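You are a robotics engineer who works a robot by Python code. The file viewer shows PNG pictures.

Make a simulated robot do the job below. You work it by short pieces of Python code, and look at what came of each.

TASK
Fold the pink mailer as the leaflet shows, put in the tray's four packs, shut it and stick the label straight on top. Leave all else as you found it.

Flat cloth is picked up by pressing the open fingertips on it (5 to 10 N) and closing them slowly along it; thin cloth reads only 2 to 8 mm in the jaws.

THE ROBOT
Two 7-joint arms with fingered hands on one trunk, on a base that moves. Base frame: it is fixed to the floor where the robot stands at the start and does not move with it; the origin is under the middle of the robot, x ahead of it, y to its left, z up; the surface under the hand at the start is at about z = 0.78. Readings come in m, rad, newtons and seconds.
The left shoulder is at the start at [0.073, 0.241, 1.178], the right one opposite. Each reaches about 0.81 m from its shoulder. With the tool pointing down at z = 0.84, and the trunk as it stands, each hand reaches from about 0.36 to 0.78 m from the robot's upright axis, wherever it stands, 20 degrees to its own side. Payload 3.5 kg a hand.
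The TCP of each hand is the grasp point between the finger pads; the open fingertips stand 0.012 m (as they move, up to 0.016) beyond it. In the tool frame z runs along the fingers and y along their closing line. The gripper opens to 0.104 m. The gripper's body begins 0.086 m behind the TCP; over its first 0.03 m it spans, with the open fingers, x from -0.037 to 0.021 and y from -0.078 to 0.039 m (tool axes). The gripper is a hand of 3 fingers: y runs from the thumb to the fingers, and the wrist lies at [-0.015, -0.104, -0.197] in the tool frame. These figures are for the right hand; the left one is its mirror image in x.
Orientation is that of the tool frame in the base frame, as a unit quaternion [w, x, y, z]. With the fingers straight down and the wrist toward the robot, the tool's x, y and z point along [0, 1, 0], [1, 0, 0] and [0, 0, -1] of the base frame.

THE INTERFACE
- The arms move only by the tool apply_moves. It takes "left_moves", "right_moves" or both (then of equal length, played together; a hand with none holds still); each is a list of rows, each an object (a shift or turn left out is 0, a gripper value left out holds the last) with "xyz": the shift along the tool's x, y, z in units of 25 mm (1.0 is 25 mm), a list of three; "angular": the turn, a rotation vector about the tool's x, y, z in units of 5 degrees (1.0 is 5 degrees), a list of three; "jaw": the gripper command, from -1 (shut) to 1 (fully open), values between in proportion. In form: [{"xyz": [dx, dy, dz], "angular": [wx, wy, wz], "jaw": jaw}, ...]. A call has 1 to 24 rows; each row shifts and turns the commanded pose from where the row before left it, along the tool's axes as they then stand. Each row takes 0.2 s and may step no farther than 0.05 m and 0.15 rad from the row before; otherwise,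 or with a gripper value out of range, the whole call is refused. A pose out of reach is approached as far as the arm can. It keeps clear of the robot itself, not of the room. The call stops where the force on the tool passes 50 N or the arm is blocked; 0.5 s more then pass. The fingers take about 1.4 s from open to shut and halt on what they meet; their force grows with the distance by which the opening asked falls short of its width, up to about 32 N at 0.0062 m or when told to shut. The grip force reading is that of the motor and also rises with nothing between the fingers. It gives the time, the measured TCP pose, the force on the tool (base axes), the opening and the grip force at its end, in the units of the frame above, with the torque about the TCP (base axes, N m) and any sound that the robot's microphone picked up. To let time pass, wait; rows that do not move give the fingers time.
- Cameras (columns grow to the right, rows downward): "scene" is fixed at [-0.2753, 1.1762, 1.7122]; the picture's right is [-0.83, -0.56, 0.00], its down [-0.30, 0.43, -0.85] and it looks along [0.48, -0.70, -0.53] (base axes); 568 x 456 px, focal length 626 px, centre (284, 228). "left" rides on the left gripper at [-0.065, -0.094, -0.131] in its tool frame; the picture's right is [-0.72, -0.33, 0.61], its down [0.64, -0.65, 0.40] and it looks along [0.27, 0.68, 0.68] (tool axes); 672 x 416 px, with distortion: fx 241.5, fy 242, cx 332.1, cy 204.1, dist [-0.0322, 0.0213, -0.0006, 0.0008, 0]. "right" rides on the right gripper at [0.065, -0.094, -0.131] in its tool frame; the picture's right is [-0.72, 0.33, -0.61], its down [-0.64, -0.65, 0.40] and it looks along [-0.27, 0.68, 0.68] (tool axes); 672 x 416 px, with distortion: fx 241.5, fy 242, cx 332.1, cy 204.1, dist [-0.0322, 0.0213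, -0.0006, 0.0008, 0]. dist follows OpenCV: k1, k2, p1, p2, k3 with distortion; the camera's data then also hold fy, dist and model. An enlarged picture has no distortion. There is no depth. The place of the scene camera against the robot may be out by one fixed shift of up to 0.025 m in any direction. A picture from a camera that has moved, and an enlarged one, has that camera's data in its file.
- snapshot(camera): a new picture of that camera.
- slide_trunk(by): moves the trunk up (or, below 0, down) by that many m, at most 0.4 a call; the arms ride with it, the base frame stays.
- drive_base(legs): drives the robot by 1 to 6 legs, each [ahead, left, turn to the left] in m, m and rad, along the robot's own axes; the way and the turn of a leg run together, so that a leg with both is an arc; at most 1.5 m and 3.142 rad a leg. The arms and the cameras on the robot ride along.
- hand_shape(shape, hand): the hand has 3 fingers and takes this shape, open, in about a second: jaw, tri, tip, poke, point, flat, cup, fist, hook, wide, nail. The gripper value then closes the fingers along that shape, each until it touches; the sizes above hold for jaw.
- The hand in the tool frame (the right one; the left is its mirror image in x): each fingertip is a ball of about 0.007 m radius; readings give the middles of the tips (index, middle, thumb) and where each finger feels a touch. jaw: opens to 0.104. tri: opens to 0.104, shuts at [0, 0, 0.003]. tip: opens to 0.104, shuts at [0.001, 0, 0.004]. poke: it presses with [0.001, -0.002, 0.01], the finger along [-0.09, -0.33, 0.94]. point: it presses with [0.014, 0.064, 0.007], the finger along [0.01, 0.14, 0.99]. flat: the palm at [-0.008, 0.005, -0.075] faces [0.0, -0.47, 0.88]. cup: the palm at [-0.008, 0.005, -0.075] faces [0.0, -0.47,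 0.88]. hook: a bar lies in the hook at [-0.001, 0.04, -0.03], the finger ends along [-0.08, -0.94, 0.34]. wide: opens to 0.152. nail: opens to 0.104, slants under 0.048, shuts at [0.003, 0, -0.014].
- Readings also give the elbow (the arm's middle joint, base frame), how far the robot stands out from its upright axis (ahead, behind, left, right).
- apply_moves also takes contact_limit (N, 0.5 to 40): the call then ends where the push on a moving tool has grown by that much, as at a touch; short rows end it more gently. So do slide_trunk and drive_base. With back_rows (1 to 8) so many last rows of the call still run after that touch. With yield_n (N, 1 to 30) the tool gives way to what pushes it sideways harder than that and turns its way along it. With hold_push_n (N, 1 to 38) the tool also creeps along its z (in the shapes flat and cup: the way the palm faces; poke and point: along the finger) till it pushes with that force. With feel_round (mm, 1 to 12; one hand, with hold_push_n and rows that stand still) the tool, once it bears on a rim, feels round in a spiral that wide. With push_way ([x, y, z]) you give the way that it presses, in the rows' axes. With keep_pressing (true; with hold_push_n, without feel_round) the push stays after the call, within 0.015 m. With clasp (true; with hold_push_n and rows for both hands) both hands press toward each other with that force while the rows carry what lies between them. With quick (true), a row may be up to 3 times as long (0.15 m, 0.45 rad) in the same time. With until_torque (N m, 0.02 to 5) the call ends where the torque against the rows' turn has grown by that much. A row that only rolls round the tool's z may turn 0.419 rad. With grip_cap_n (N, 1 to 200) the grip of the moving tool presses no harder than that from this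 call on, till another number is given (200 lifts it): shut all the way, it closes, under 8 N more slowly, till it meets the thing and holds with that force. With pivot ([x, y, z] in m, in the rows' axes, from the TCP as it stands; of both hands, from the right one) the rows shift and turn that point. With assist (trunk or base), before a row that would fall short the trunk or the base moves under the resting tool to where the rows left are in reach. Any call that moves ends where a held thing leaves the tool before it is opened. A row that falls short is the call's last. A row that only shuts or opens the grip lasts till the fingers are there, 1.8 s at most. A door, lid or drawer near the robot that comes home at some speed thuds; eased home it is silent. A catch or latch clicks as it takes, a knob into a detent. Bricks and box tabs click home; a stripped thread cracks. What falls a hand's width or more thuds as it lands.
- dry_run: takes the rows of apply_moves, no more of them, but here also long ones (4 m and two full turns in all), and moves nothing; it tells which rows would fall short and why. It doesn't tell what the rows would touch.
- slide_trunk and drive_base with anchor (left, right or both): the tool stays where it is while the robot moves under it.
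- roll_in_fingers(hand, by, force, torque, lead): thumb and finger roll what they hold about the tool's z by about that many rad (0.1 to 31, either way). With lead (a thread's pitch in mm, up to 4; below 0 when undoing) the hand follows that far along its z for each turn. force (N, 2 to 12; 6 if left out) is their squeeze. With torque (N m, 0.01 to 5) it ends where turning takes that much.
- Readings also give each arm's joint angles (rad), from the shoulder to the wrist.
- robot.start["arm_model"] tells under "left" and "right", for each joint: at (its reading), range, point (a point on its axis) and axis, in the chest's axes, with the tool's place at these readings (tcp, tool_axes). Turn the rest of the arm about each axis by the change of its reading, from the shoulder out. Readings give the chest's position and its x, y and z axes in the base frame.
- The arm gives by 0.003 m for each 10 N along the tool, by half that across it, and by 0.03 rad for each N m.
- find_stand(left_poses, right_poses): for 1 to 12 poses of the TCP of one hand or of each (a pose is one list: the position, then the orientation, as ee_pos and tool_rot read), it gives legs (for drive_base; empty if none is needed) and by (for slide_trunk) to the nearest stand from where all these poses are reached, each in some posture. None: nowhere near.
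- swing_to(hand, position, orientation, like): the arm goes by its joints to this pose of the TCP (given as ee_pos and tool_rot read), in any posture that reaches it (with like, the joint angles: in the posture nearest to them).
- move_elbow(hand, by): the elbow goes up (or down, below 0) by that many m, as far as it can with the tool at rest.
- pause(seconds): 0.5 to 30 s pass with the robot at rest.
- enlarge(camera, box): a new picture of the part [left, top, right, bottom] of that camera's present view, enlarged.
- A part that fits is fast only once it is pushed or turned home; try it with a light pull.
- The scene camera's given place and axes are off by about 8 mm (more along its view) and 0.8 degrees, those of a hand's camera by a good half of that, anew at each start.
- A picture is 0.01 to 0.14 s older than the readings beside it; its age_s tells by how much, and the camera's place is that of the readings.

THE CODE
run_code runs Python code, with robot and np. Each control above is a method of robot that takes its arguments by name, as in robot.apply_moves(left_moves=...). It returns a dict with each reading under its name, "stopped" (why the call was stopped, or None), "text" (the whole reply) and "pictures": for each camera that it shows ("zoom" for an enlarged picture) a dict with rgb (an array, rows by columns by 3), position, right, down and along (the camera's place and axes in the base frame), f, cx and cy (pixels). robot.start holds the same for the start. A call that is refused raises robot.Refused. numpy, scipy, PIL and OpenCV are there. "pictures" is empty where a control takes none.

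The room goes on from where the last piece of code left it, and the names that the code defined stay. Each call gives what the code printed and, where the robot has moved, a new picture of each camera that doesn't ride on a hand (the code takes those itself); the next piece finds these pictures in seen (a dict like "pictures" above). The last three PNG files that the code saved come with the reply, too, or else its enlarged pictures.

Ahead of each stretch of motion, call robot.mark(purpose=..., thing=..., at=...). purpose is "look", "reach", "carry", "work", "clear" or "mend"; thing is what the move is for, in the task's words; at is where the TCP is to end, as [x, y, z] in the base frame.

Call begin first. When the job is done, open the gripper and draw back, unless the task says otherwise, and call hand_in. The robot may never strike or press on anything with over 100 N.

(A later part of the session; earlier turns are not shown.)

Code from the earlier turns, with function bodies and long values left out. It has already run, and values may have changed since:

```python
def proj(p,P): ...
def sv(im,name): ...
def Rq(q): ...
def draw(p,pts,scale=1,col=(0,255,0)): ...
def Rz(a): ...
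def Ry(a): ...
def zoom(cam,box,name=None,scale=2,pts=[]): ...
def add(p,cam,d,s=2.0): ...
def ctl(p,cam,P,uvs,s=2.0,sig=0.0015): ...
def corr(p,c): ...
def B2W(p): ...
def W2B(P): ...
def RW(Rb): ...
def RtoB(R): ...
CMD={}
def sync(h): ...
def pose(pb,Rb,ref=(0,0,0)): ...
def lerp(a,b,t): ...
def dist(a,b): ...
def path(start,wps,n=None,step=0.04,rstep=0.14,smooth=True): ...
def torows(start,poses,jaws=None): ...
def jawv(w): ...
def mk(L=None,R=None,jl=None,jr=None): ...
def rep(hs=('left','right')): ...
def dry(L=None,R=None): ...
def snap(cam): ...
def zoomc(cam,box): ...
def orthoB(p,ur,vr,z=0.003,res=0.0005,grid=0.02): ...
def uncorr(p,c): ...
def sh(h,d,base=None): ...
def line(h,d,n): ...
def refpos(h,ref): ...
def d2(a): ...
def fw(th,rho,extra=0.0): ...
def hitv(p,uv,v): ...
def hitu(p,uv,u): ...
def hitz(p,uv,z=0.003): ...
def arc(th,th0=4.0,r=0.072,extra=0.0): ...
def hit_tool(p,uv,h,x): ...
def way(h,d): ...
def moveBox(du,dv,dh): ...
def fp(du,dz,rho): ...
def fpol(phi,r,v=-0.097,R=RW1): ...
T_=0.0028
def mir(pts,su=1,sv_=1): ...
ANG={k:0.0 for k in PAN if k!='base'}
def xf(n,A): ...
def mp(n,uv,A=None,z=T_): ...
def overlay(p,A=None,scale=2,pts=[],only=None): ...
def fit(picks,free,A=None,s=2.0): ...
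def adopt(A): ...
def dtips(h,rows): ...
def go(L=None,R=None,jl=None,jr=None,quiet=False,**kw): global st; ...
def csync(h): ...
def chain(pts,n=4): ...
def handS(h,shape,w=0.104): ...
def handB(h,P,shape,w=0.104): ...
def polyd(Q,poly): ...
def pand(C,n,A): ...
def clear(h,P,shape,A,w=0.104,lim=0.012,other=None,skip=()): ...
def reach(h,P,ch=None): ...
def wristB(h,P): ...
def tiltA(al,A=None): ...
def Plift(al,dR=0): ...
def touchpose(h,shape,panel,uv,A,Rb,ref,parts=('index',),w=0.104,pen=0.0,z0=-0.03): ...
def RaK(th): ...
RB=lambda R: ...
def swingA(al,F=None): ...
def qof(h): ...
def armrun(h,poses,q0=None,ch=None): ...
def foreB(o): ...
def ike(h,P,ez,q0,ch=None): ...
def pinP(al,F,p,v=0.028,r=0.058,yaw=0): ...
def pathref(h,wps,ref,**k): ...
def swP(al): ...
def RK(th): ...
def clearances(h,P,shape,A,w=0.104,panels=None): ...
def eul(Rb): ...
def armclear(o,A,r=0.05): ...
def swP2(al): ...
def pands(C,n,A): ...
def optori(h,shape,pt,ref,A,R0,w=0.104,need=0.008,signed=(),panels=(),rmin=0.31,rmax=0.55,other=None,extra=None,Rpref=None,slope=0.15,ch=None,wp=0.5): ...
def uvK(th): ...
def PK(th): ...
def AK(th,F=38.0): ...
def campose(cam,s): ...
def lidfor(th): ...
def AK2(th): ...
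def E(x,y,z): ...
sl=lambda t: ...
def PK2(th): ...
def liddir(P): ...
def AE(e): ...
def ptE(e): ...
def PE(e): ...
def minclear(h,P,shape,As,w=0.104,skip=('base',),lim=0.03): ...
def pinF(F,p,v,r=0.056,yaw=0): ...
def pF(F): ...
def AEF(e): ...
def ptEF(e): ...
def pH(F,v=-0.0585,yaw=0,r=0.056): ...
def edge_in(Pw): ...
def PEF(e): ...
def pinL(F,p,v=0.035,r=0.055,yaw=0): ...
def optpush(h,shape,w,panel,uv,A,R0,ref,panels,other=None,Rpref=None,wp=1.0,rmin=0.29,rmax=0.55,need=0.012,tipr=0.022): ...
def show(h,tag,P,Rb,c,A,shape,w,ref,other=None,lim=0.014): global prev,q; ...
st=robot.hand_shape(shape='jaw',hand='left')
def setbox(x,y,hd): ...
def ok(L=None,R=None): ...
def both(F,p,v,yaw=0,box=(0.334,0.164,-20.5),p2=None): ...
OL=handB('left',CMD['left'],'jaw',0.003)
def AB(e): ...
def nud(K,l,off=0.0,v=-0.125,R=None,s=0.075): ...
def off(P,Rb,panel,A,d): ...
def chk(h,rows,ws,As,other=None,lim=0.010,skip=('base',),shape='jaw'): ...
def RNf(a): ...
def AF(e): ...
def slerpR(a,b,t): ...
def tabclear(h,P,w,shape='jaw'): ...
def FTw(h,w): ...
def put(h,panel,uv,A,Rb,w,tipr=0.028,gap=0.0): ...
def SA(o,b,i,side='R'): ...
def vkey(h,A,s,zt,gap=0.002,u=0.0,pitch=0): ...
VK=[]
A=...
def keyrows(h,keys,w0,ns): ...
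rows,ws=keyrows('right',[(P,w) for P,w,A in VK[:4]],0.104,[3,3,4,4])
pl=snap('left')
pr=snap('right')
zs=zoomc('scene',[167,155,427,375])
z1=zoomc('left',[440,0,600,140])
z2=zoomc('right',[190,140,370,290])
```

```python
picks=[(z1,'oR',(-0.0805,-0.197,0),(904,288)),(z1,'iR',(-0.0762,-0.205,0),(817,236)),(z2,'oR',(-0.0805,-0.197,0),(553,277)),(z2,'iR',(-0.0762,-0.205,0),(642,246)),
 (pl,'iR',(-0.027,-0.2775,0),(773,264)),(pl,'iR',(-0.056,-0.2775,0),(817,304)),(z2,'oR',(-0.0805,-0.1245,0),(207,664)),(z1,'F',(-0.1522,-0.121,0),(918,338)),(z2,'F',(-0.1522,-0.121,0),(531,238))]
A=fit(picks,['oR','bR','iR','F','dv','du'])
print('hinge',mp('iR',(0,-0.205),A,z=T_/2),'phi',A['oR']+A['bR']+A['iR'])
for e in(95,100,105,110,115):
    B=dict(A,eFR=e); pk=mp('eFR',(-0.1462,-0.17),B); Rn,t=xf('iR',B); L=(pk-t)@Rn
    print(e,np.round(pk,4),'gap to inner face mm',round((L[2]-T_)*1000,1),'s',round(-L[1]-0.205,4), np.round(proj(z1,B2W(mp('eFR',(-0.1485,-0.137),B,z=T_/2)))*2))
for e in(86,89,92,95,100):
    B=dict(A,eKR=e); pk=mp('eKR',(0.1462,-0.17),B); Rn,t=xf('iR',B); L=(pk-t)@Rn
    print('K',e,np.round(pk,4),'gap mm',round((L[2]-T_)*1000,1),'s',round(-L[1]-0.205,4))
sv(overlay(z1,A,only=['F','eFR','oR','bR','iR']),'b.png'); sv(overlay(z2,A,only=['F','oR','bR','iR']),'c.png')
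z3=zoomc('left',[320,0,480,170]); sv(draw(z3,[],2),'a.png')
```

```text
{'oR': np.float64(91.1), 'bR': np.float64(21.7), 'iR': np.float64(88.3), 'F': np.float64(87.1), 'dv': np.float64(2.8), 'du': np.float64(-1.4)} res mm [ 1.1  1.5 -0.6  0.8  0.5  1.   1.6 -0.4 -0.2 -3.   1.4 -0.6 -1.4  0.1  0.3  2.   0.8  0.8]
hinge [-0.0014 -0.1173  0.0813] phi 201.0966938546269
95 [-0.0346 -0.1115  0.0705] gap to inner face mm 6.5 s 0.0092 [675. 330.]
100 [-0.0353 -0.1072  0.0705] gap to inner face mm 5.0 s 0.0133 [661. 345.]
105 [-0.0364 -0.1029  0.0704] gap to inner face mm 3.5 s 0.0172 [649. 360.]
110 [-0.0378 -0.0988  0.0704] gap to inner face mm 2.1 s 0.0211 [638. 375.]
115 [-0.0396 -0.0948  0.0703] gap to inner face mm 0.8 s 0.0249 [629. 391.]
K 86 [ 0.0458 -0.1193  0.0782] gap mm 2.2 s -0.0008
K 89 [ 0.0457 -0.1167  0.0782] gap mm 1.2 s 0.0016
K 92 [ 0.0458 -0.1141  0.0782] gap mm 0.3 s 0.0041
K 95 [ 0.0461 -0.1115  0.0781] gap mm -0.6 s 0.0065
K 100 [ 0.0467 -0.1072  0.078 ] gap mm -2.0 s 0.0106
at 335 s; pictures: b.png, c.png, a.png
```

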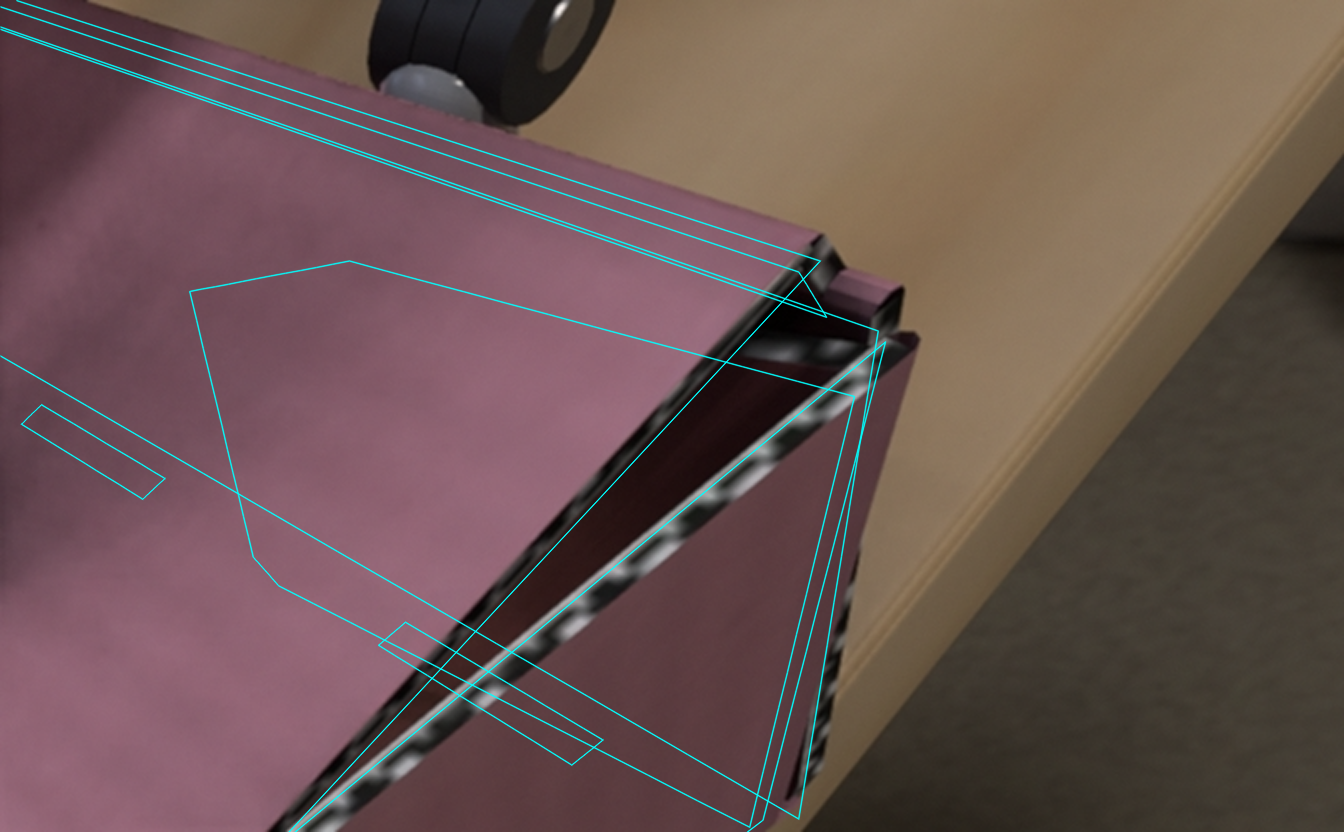

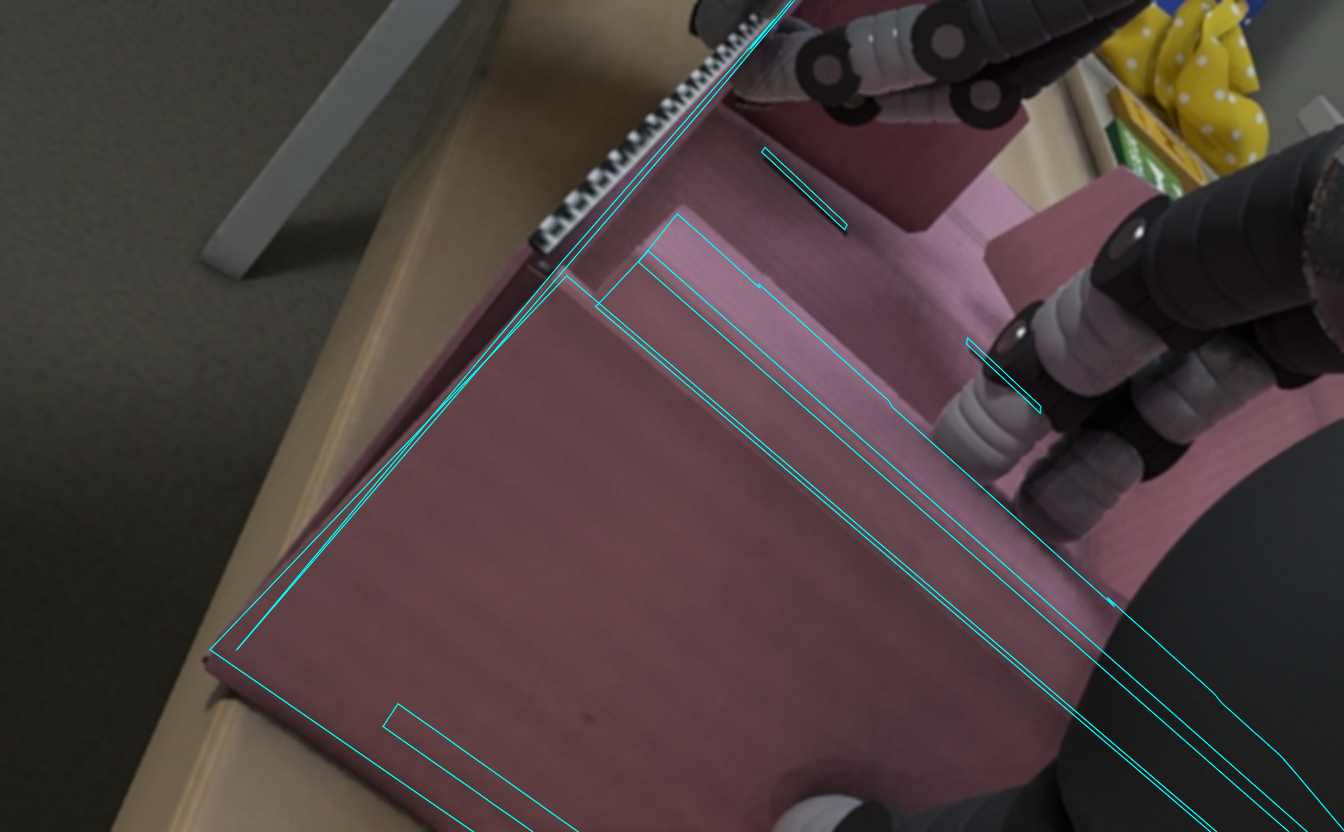

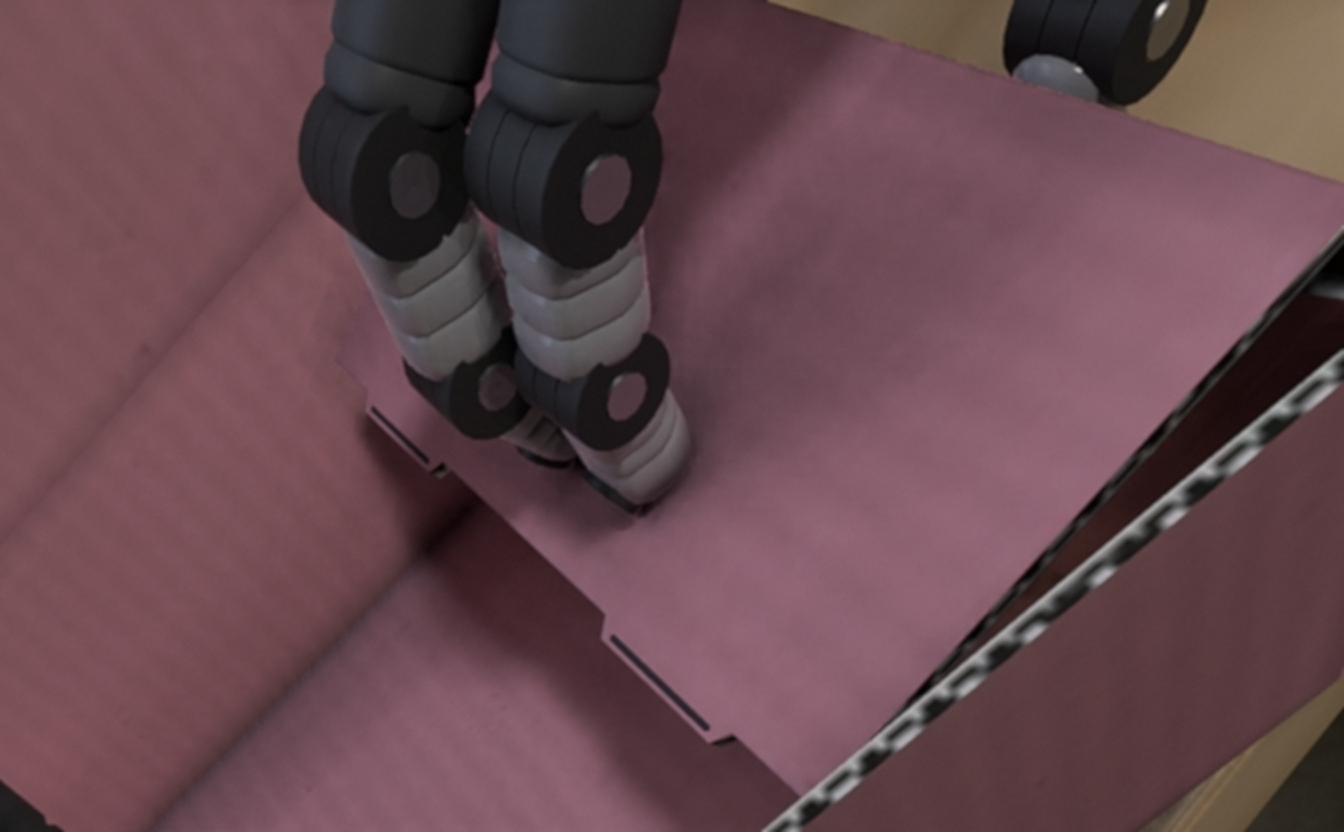

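```python
ANG.update(oR=91.5,bR=22,iR=88,eKR=92,eFR=104,F=86)
csync('left'); sync('left')
def earpose(F,K,tilt=83,yaw=0,roll=None,dz=0.0,w=0.104,a=0.04,zc=-0.018):
    A=dict(ANG,F=F,K=K)
    pf=mp('eFL',(-0.1468,0.12+a),A,z=T_/2); pk=mp('eKL',(0.1468,0.12+a),A,z=T_/2)
    k=w/0.104
    cm=np.array([0.0205,0.024+0.041*k,zc]); ct=np.array([0.0105,-0.019-0.037*k,zc])
    if roll is None: roll=np.degrees(np.arctan2(cm[0]-ct[0],cm[1]-ct[1])+np.arctan2(pk[2]-pf[2],pk[0]-pf[0]))
    Rb=Rz(yaw)@Ry(-roll)@E(-tilt,0,0)
    return pose((pf+pk)/2+np.array([0,0,dz]),Rb,(cm+ct)/2),A,roll,np.linalg.norm(pk-pf)
OR=handB('right',(np.array(st['right_ee_pos']),Rq(st['right_tool_rot'])),'jaw',0.056)
for yaw in(0,12):
  for tilt in(83,78):
    P,A,roll,d=earpose(79,76,tilt,yaw)
    os_=armrun('left',path(CMD['left'],[sh('left',(0,0,0.05)),P],n=8)); o=os_[-1]
    print(yaw,tilt,round(roll,1),round(d,3),np.round(W2B(P[0]),3),wristB('left',P),reach('left',P),'m %.2f j%d ep %.3f'%(o['m'],o['j'],o['ep']),[round(x['m'],2) for x in os_],clear('left',P,'jaw',A,lim=0.03,other=OR),armclear(o,A),np.round(W2B(o['pts'][3]),2))
P,A,roll,d=earpose(90,90,w=0.062); print(roll,d,np.round(W2B(P[0]),3),clear('left',P,'jaw',A,w=0.062,lim=0.03))
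```

```text
0 83 5.3 0.112 [-0.003  0.109  0.088] [-0.108  0.307  0.088] 0.392 m 0.65 j3 ep 0.000 [np.float64(0.15), np.float64(0.12), np.float64(0.1), np.float64(0.14), np.float64(0.22), np.float64(0.33), np.float64(0.48), np.float64(0.65)] [(0, 'middle', 'eKL'), (0, 'thumb', 'eFL'), (18, 'index', 'eKL'), (24, 'thumb', 'F'), (27, 'middle', 'K'), (29, 'middle', 'dL'), (29, 'middle', 'lid')] (0.038, 'table') [-0.29  0.47  0.22]
0 78 5.3 0.112 [-0.003  0.108  0.086] [-0.109  0.304  0.103] 0.381 m 0.60 j3 ep 0.000 [np.float64(0.14), np.float64(0.13), np.float64(0.1), np.float64(0.13), np.float64(0.2), np.float64(0.31), np.float64(0.44), np.float64(0.6)] [(0, 'middle', 'eKL'), (0, 'thumb', 'eFL'), (18, 'index', 'eKL'), (23, 'thumb', 'F'), (27, 'middle', 'K'), (29, 'middle', 'dL'), (29, 'middle', 'lid')] (0.053, 'table') [-0.3   0.47  0.23]
12 83 5.3 0.112 [0.001 0.109 0.088] [-0.142  0.28   0.088] 0.361 m 0.51 j3 ep 0.000 [np.float64(0.15), np.float64(0.11), np.float64(0.07), np.float64(0.08), np.float64(0.14), np.float64(0.24), np.float64(0.36), np.float64(0.51)] [(-1, 'middle', 'eKL'), (1, 'thumb', 'eFL'), (16, 'index', 'eKL'), (26, 'thumb', 'F'), (30, 'middle', 'K')] (0.038, 'table') [-0.37  0.44  0.14]
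12 78 5.3 0.112 [0.001 0.108 0.086] [-0.143  0.277  0.103] 0.35 m 0.46 j3 ep 0.000 [np.float64(0.14), np.float64(0.11), np.float64(0.08), np.float64(0.08), np.float64(0.13), np.float64(0.21), np.float64(0.32), np.float64(0.46)] [(-2, 'middle', 'eKL'), (2, 'thumb', 'eFL'), (16, 'index', 'eKL'), (26, 'thumb', 'F'), (29, 'middle', 'K'), (30, 'middle', 'lid')] (0.053, 'table') [-0.37  0.44  0.15]
6.375320974808497 0.08132198734884148 [-0.005  0.109  0.081] [(-1, 'middle', 'eKL'), (-1, 'thumb', 'eFL'), (18, 'index', 'eKL'), (23, 'thumb', 'F'), (26, 'middle', 'K'), (27, 'wrist', 'table'), (28, 'middle', 'dL'), (28, 'middle', 'lid')]
at 335 s; pictures: scene
```

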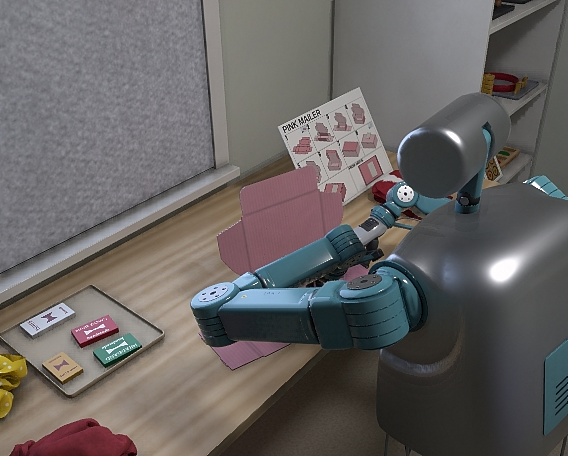

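```python
csync('left'); print(W2B(CMD['left'][0]))
robot.mark(purpose='clear',thing='front wall of the mailer',at=sh('left',(0,0,0.05))[0].tolist())
go(L=[sh('left',(-0.002,0,0.005)),sh('left',(-0.004,0,0.008))],jl=[-0.6,-0.1])
pl=snap('left'); pr=snap('right'); print(st['right_ft_force'])
sv(overlay(pl),'b.png'); sv(overlay(pr),'c.png')
```

```text
[-0.0774  0.0357  0.0493]
t 336.3 stopped: None
left tcp [-0.0824  0.0358  0.0573] err [-1.1  0.1  0. ] 0.23 F [0.  0.8 0.1] w 0.047 gf 0.0 elb [-0.14  0.32  0.22]
   tips [[-52.9, 29.7, 49.6], [-53.2, 46.9, 48.9], [-115.0, 36.2, 58.8]]
   >> right_touch: [[0.0057, 0.0297, 0.0068], [-0.0103, 0.0347, 0.0113], -]
   >> left joints allow a turn about the tool's z of: [4.363, -1.396]
[-1.8, 4.5, 13.2]
at 336 s; pictures: scene, b.png, c.png
```

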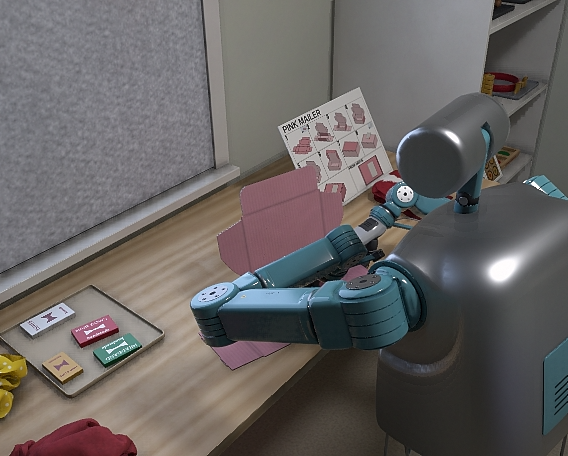

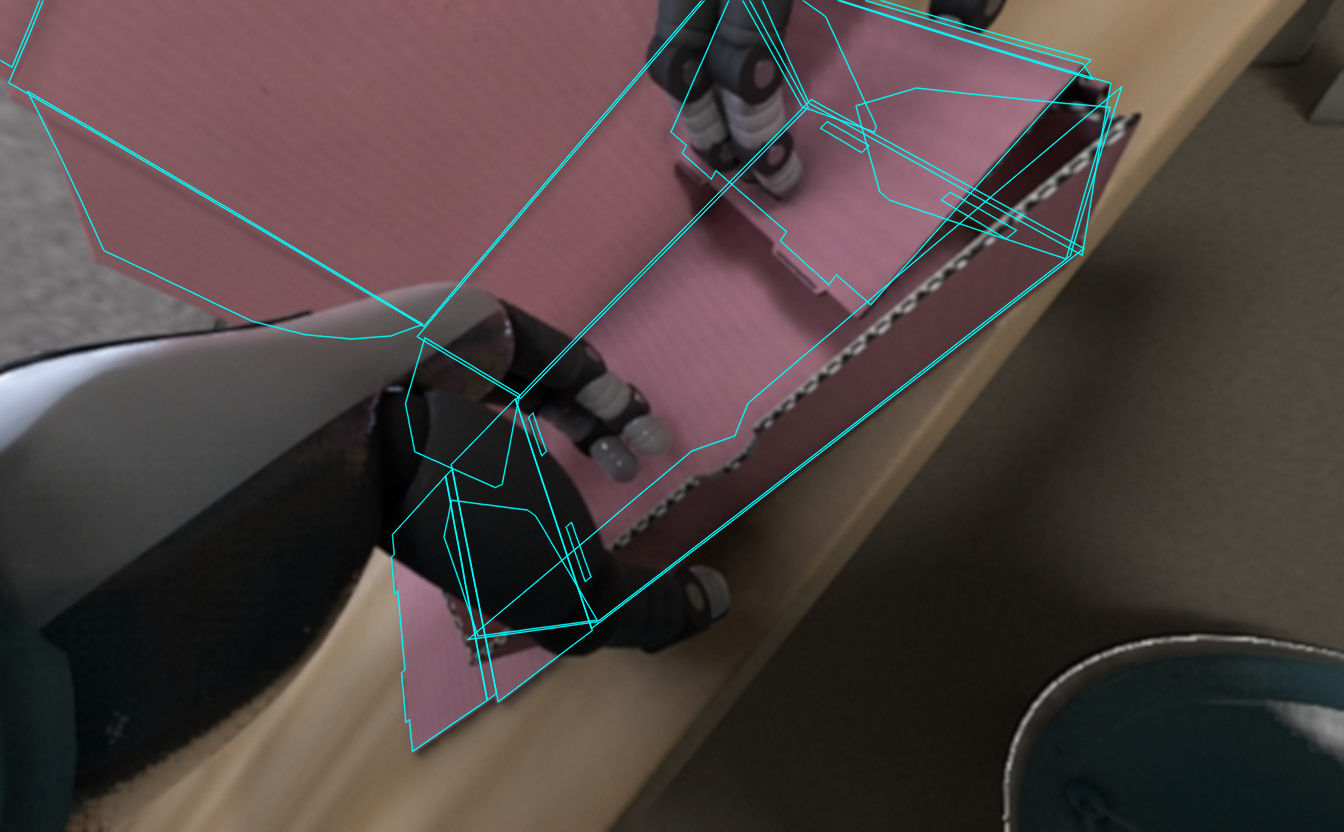

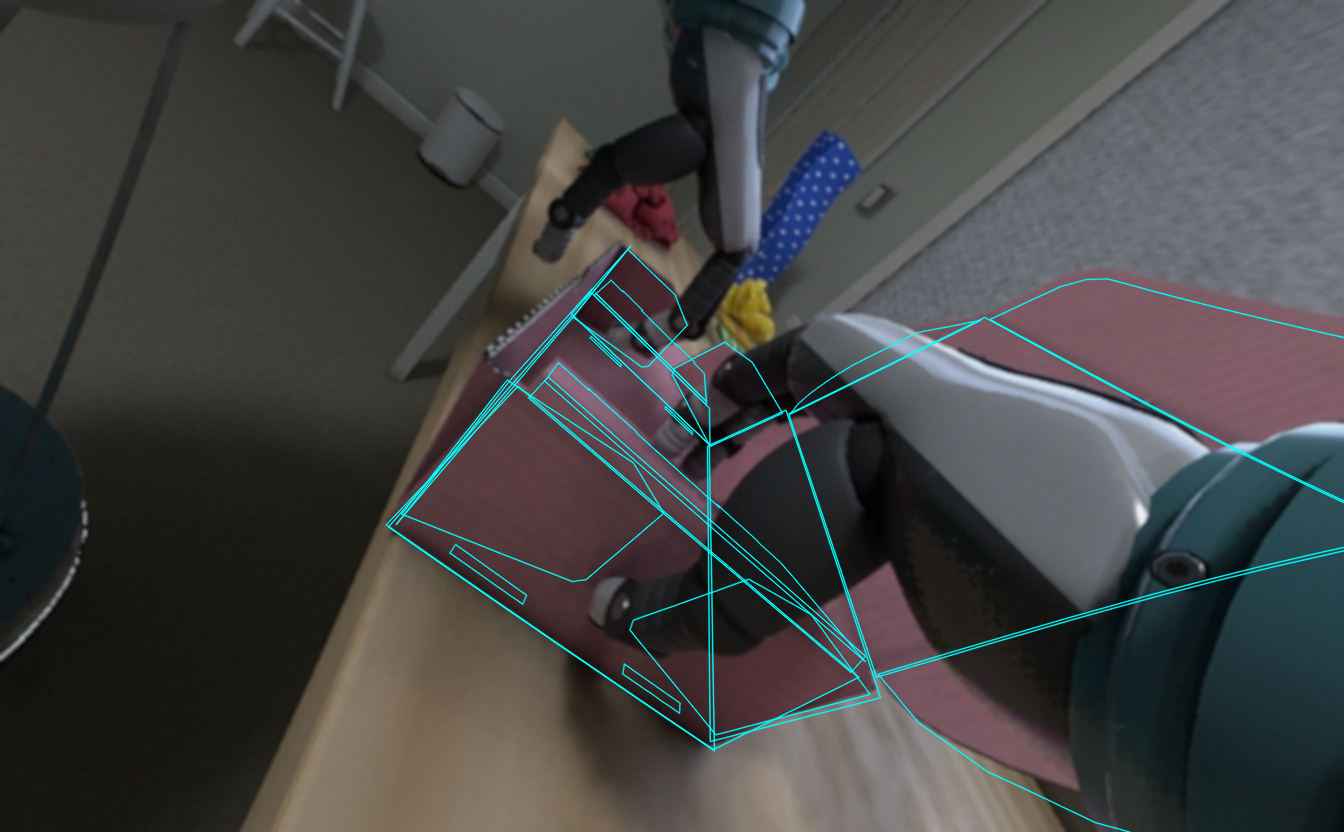

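```python
A=fit([(pl,'F',(-0.1522,-0.121,0),(1140,118)),(pr,'F',(-0.1522,-0.121,0),(487,354)),(pl,'F',(-0.1522,0.121,0),(474,664))],['F']); ANG['F']=A['F']
Ph,A,roll,d=earpose(ANG['F'],76,81,dz=0.014)
R0=RB(CMD['left'][1]); R1=RB(Ph[1])
rows=path(CMD['left'],[pose((-0.078,0.04,0.108),slerpR(R0,R1,0.12)),pose((-0.04,0.075,0.122),slerpR(R0,R1,0.55)),Ph],rstep=0.14)
ws=list(np.clip(np.linspace(0.047,0.125,len(rows)),0,0.104))
chk('left',rows,ws,[ANG],other=OR,lim=0.02); print(ok(L=rows))
```

```text
{'F': np.float64(81.7)} res mm [ 6.5 -5.8 -0.4  2.   0.1 -0.7]
0 [-0.079  0.039  0.094] [-7.  7. -0.] 0.047 0.27 []
1 [-0.073  0.045  0.11 ] [-14.   6.  -0.] 0.055 0.258 []
2 [-0.065  0.052  0.113] [-22.   5.  -1.] 0.063 0.254 []
3 [-0.057  0.06   0.116] [-29.   4.  -1.] 0.07 0.255 []
4 [-0.049  0.067  0.119] [-37.   3.  -1.] 0.078 0.261 []
5 [-0.041  0.074  0.122] [-44.   2.  -2.] 0.086 0.271 []
6 [-0.033  0.081  0.118] [-51.   1.  -2.] 0.094 0.287 []
7 [-0.025  0.088  0.114] [-59.   1.  -3.] 0.102 0.308 []
8 [-0.017  0.095  0.109] [-66.  -0.  -4.] 0.104 0.33 []
9 [-0.009  0.102  0.105] [-74.  -1.  -5.] 0.104 0.355 [(19, 'middle', 'eKL')]
10 [-0.002  0.109  0.101] [-81.  -1.  -6.] 0.104 0.381 [(14, 'middle', 'eKL'), (14, 'thumb', 'eFL')]
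every row is in reach
at 336 s; pictures: scene
```

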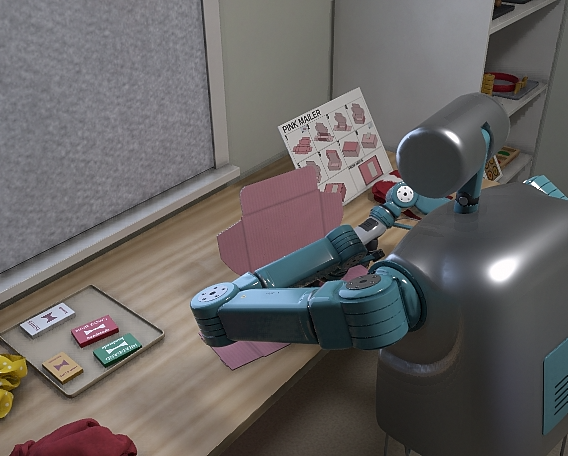

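```python
robot.mark(purpose='reach',thing='left ears of the mailer',at=rows[-1][0].tolist())
go(L=rows,jl=[jawv(w) for w in ws])
pl=snap('left'); pr=snap('right'); zs=zoomc('scene',[167,155,427,375]); print(st['right_ft_force'])
sv(overlay(zs),'a.png'); sv(overlay(pl),'b.png'); sv(overlay(pr),'c.png')
```

```text
t 339.2 stopped: None
left tcp [-0.0005  0.1077  0.1005] err [ 1.2 -1.3 -0.3] 0.27 F [-0.2  0.8  0. ] w 0.0983 gf 0.1 elb [-0.28  0.47  0.25]
   tips [[56.0, 104.0, 111.9], [59.4, 105.2, 95.2], [-59.8, 105.6, 93.9]]
   >> right_touch: [[0.0059, 0.0301, 0.0077], [-0.0095, 0.0332, 0.0108], -]
   >> left joints allow a turn about the tool's z of: [5.76, -0.698]
[-0.5, 4.4, 12.4]
at 339 s; pictures: scene, a.png, b.png, c.png
```

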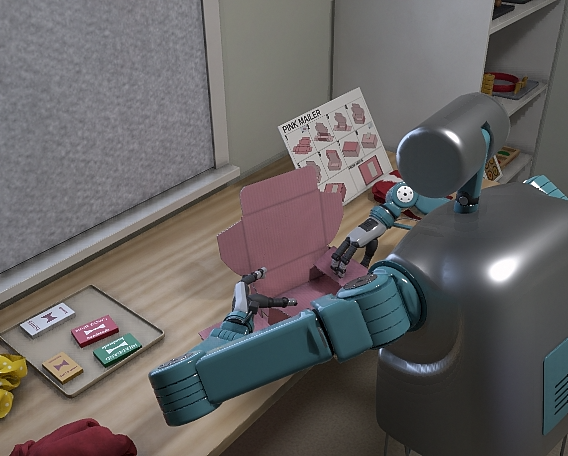

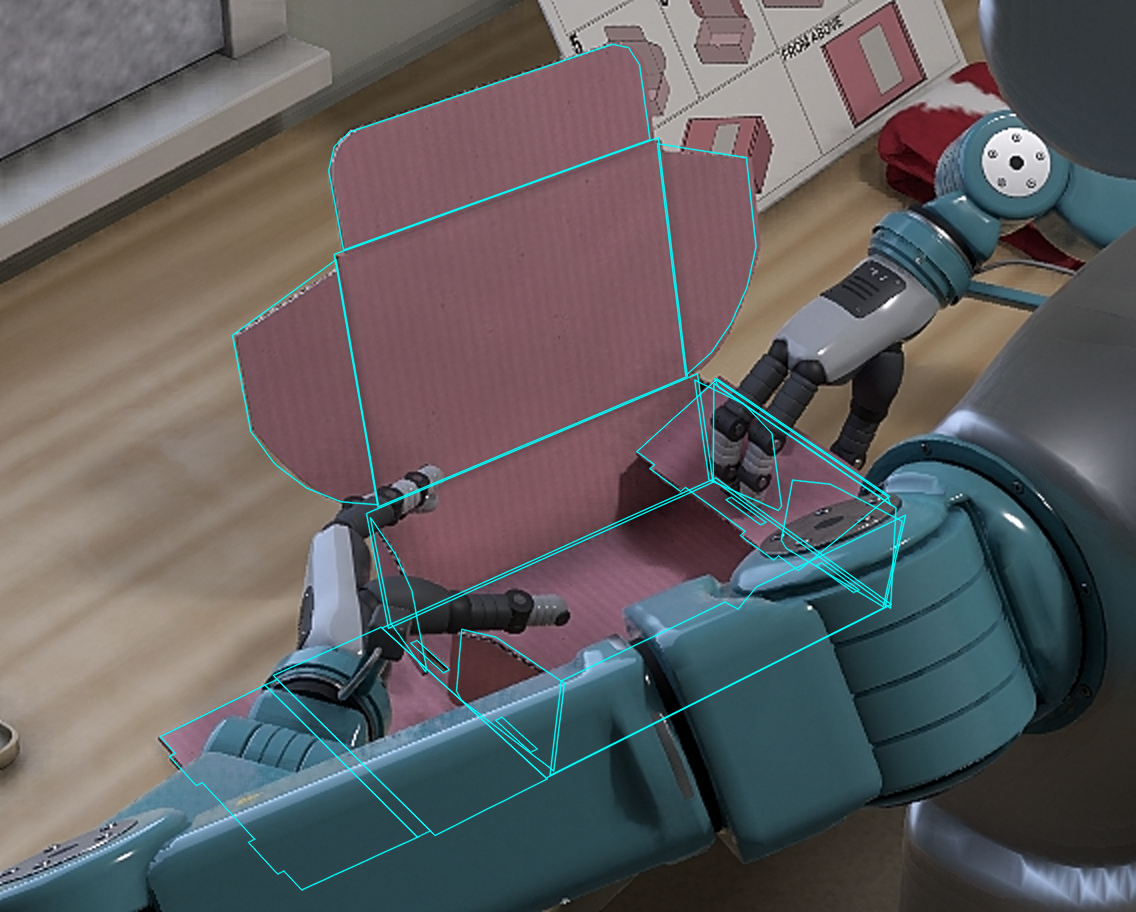

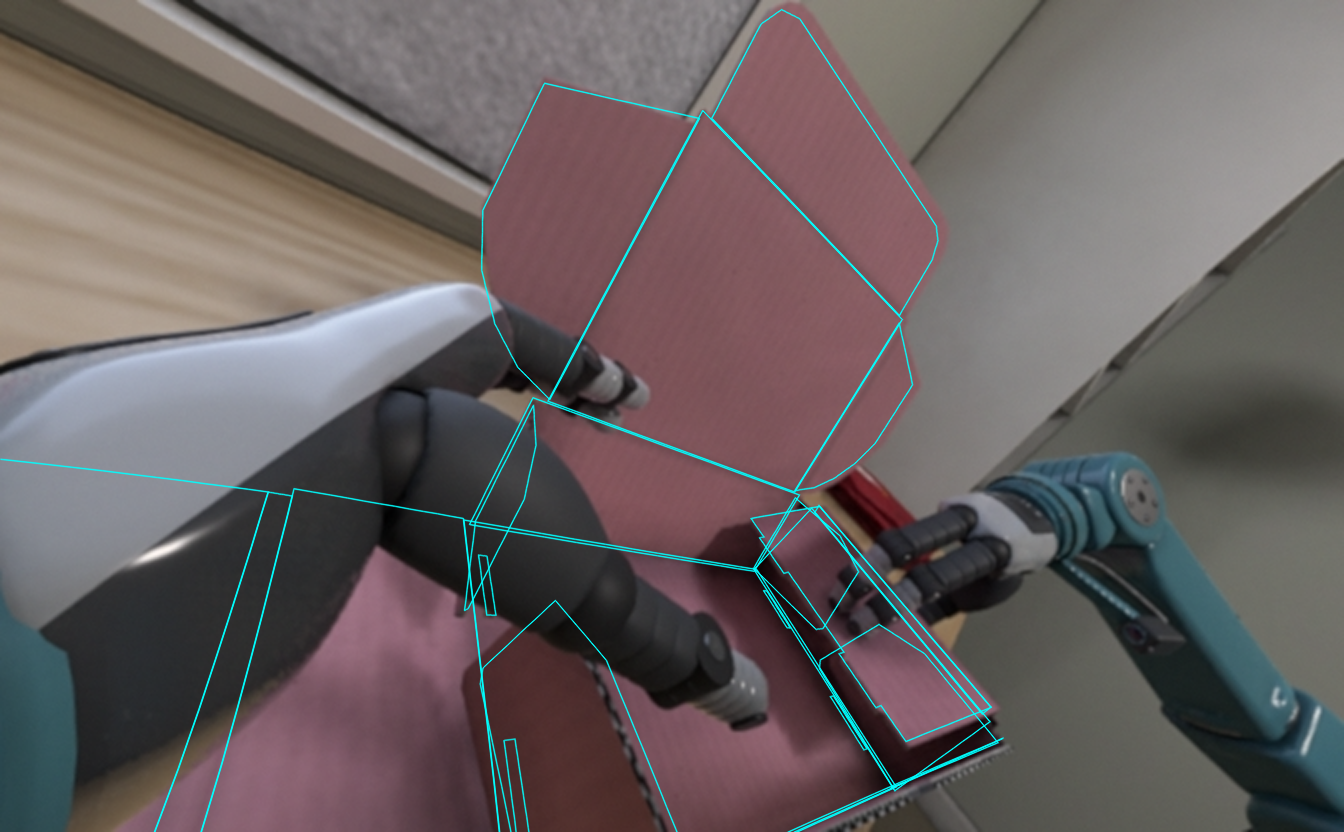

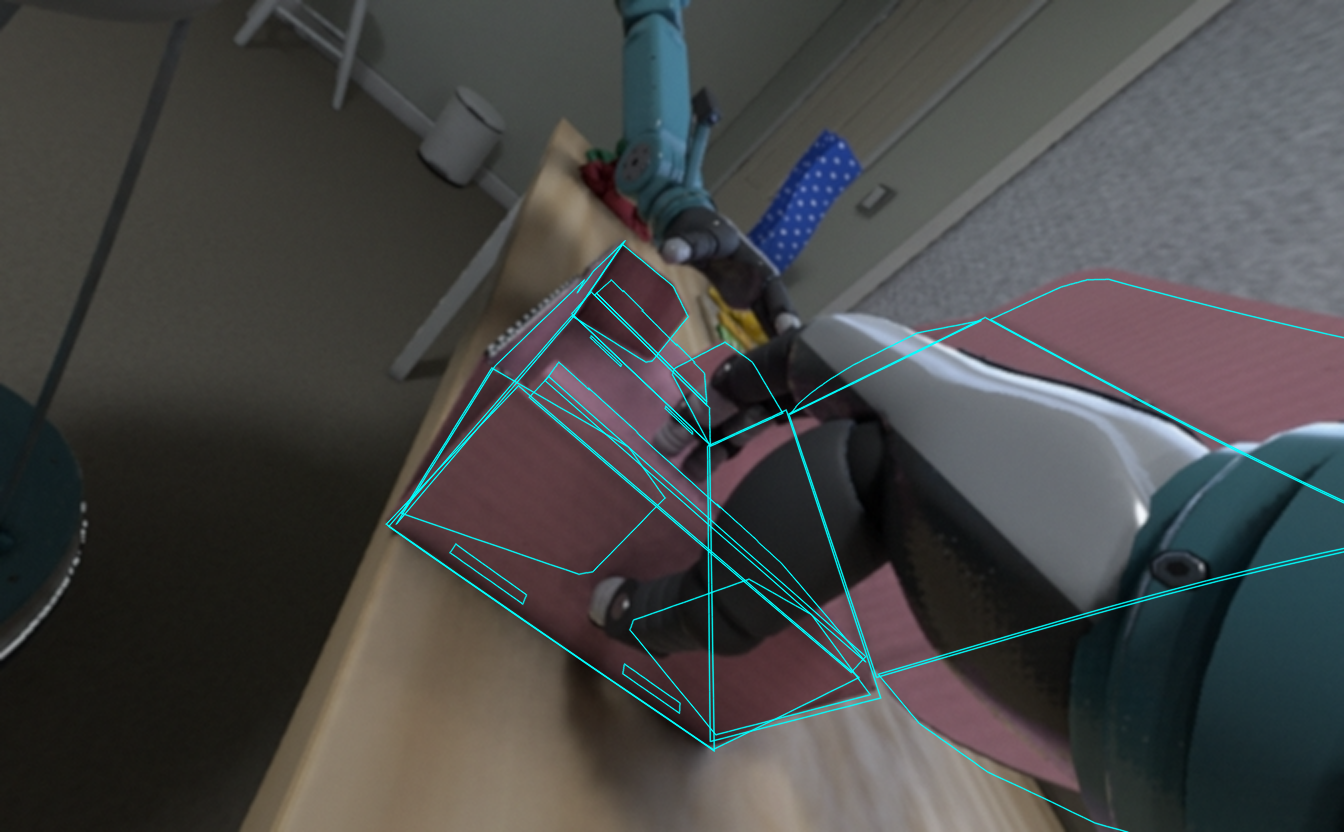

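```python
robot.mark(purpose='work',thing='front and back walls of the mailer',at=sh('left',(0,0,-0.022))[0].tolist())
go(L=line('left',(0,0.001,-0.0145),4),R=line('right',(-0.002,0,0.013),4))
pl=snap('left'); pr=snap('right'); zs=zoomc('scene',[220,240,400,340])
sv(overlay(zs),'a.png'); sv(overlay(pl),'b.png'); sv(overlay(pr),'c.png')
```

```text
t 341.3 stopped: None
left tcp [-0.0013  0.1096  0.0864] err [ 0.4 -0.4  0.1] 0.31 F [-0.2 -0.2  0.1] w 0.0983 gf 0.1 elb [-0.28  0.47  0.24]
   tips [[55.2, 106.0, 97.6], [58.6, 107.3, 80.9], [-60.6, 107.5, 80.0]]
right tcp [-0.0124 -0.1036  0.0633] err [ 0.6 -1.5 -1.4] 0.33 F [-0.4 -0.5 -0.1] w 0.0538 gf 0.1 elb [-0.2  -0.45  0.14]
   tips [[-18.3, -69.3, 72.2], [-0.6, -70.3, 72.2], [-12.9, -134.6, 47.7]]
   >> left_touch: [-, -, [0.0072, -0.0525, -0.018]]
   >> right_touch: [[0.0054, 0.0312, 0.0095], [-0.0087, 0.0344, 0.0118], [-0.0005, -0.0278, 0.0055]]
   >> left joints allow a turn about the tool's z of: [5.585, -0.873]
   >> right joints allow a turn about the tool's z of: [1.92, -2.793]
at 341 s; pictures: scene, a.png, b.png, c.png
```

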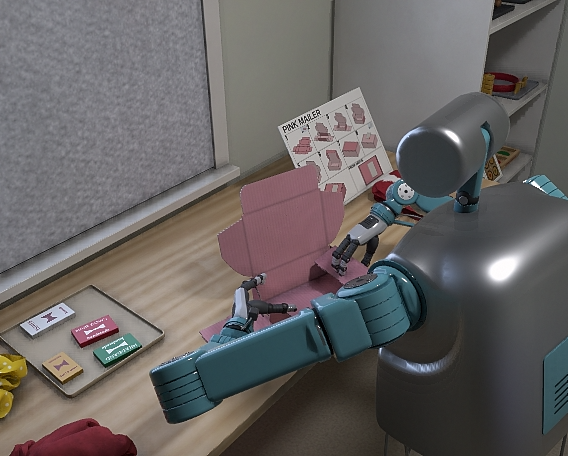

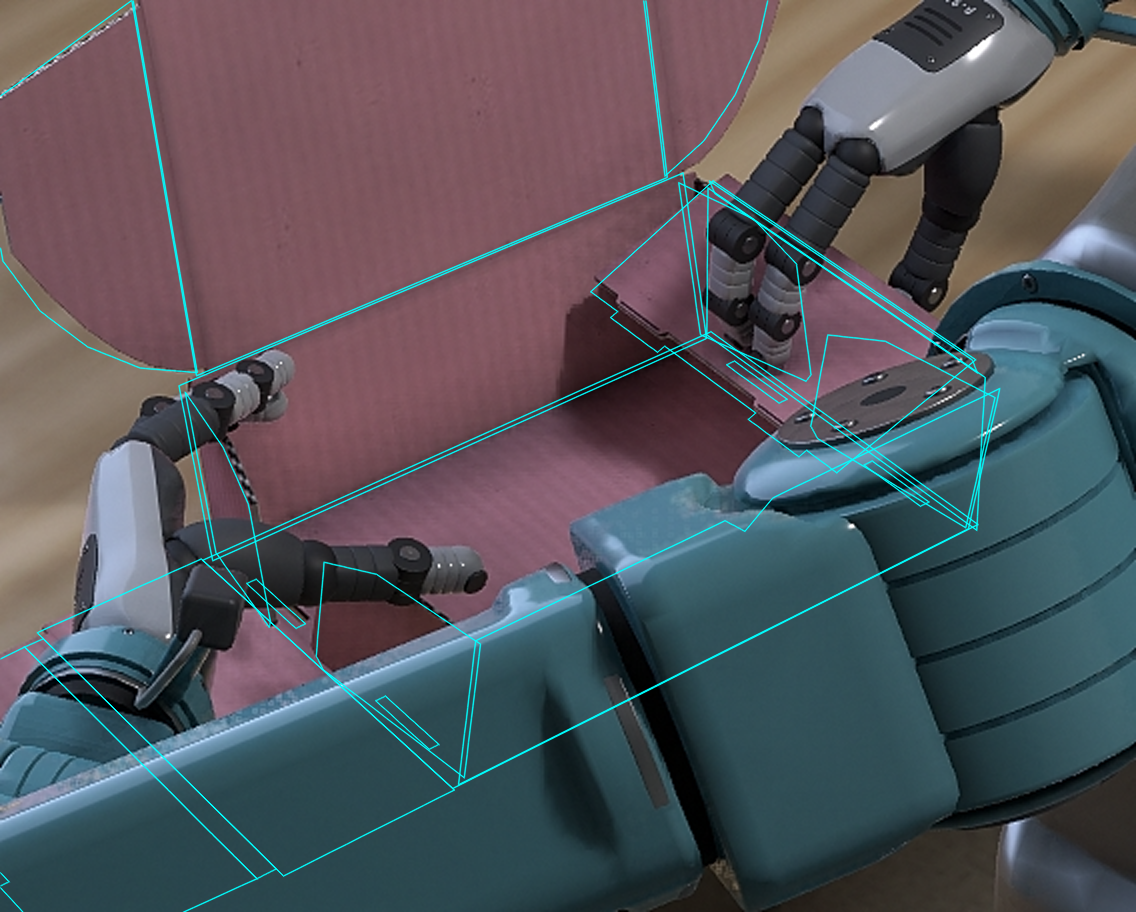

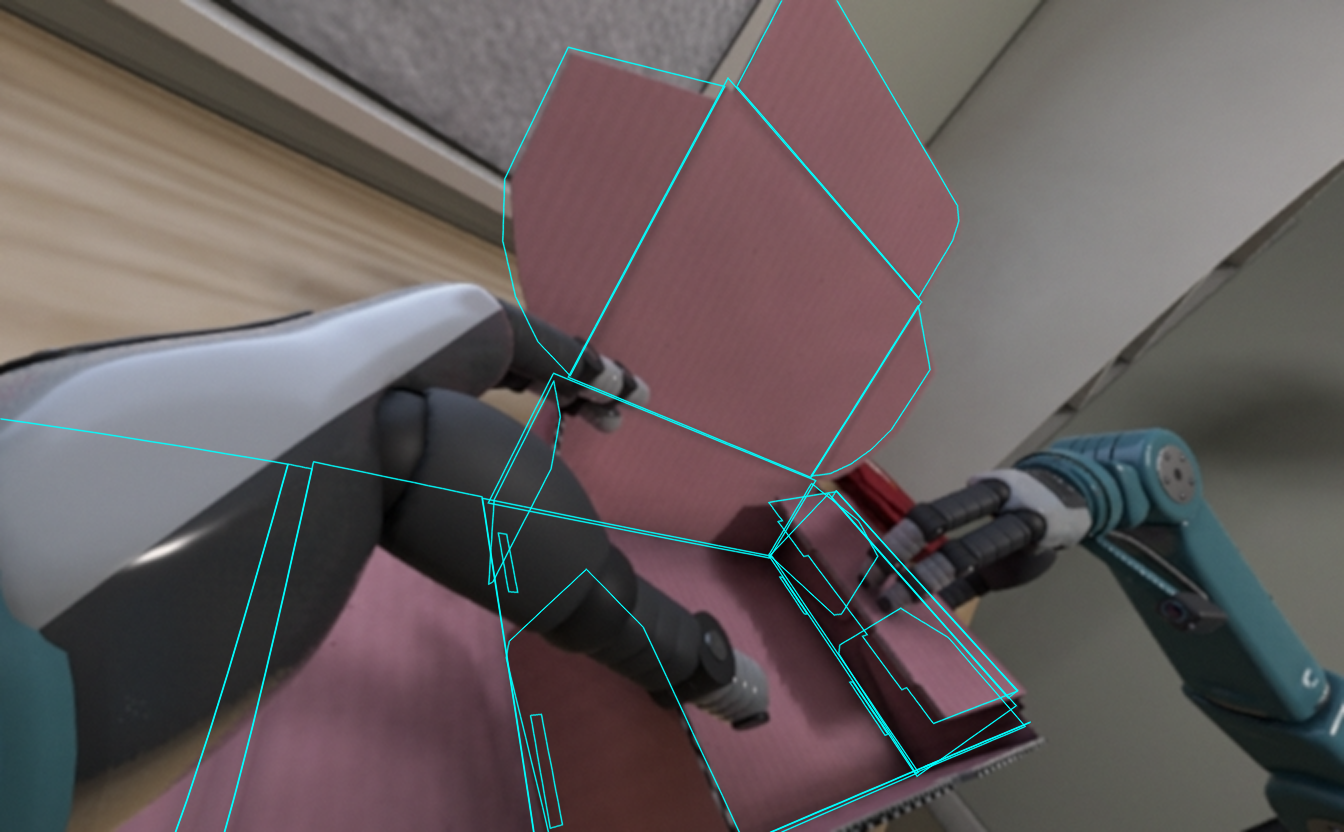

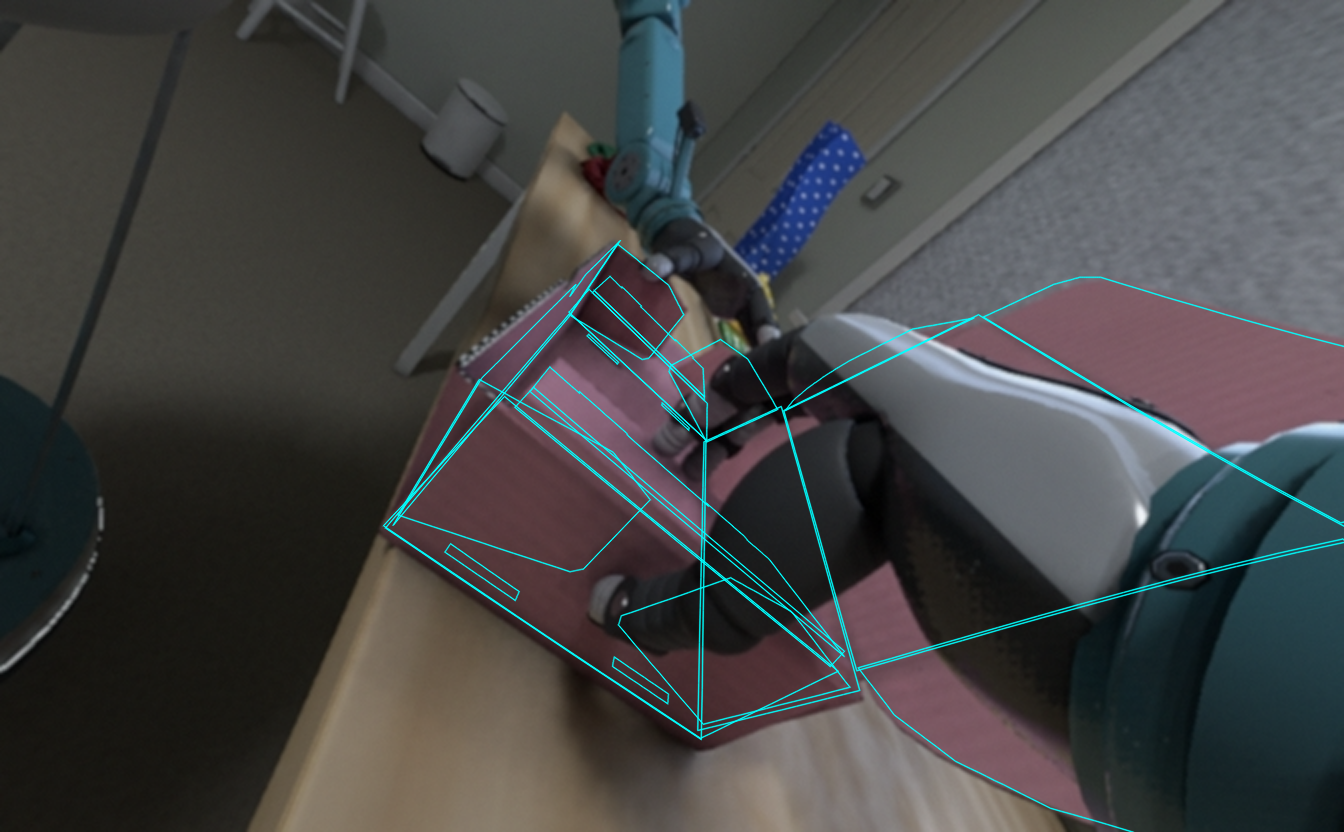

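```python
dz=[0.002,0.004,0.0055,0.007,0.008,0.009,0.009]; ws=[0.104,0.099,0.091,0.083,0.075,0.068,0.068]
go(L=[sh('left',(-0.0003*i,0,-d)) for i,d in enumerate(dz)],jl=[jawv(w) for w in ws])
ANG.update(F=89,K=89)
pl=snap('left'); pr=snap('right'); zs=zoomc('scene',[167,155,427,375]); print(st['right_ft_force'])
sv(overlay(zs),'a.png'); sv(overlay(pl),'b.png'); sv(overlay(pr),'c.png')
```

```text
t 343.3 stopped: None
left tcp [-0.0031  0.1095  0.0793] err [ 0.4 -0.5  2. ] 0.19 F [-1.7  1.3  4.8] w 0.0581 gf 13.6 elb [-0.28  0.47  0.24]
   tips [[28.9, 104.5, 87.8], [35.4, 107.0, 72.8], [-36.8, 105.1, 79.9]]
   >> left_touch: [-, [0.0163, 0.0511, -0.0103], [0.0046, -0.0413, -0.0162]]
   >> right_touch: [-, [-0.0121, 0.033, 0.0126], [-0.0002, -0.0287, 0.0046]]
   >> left joints allow a turn about the tool's z of: [5.585, -0.873]
[-1.2, -0.5, 1.4]
at 344 s; pictures: scene, a.png, b.png, c.png
```

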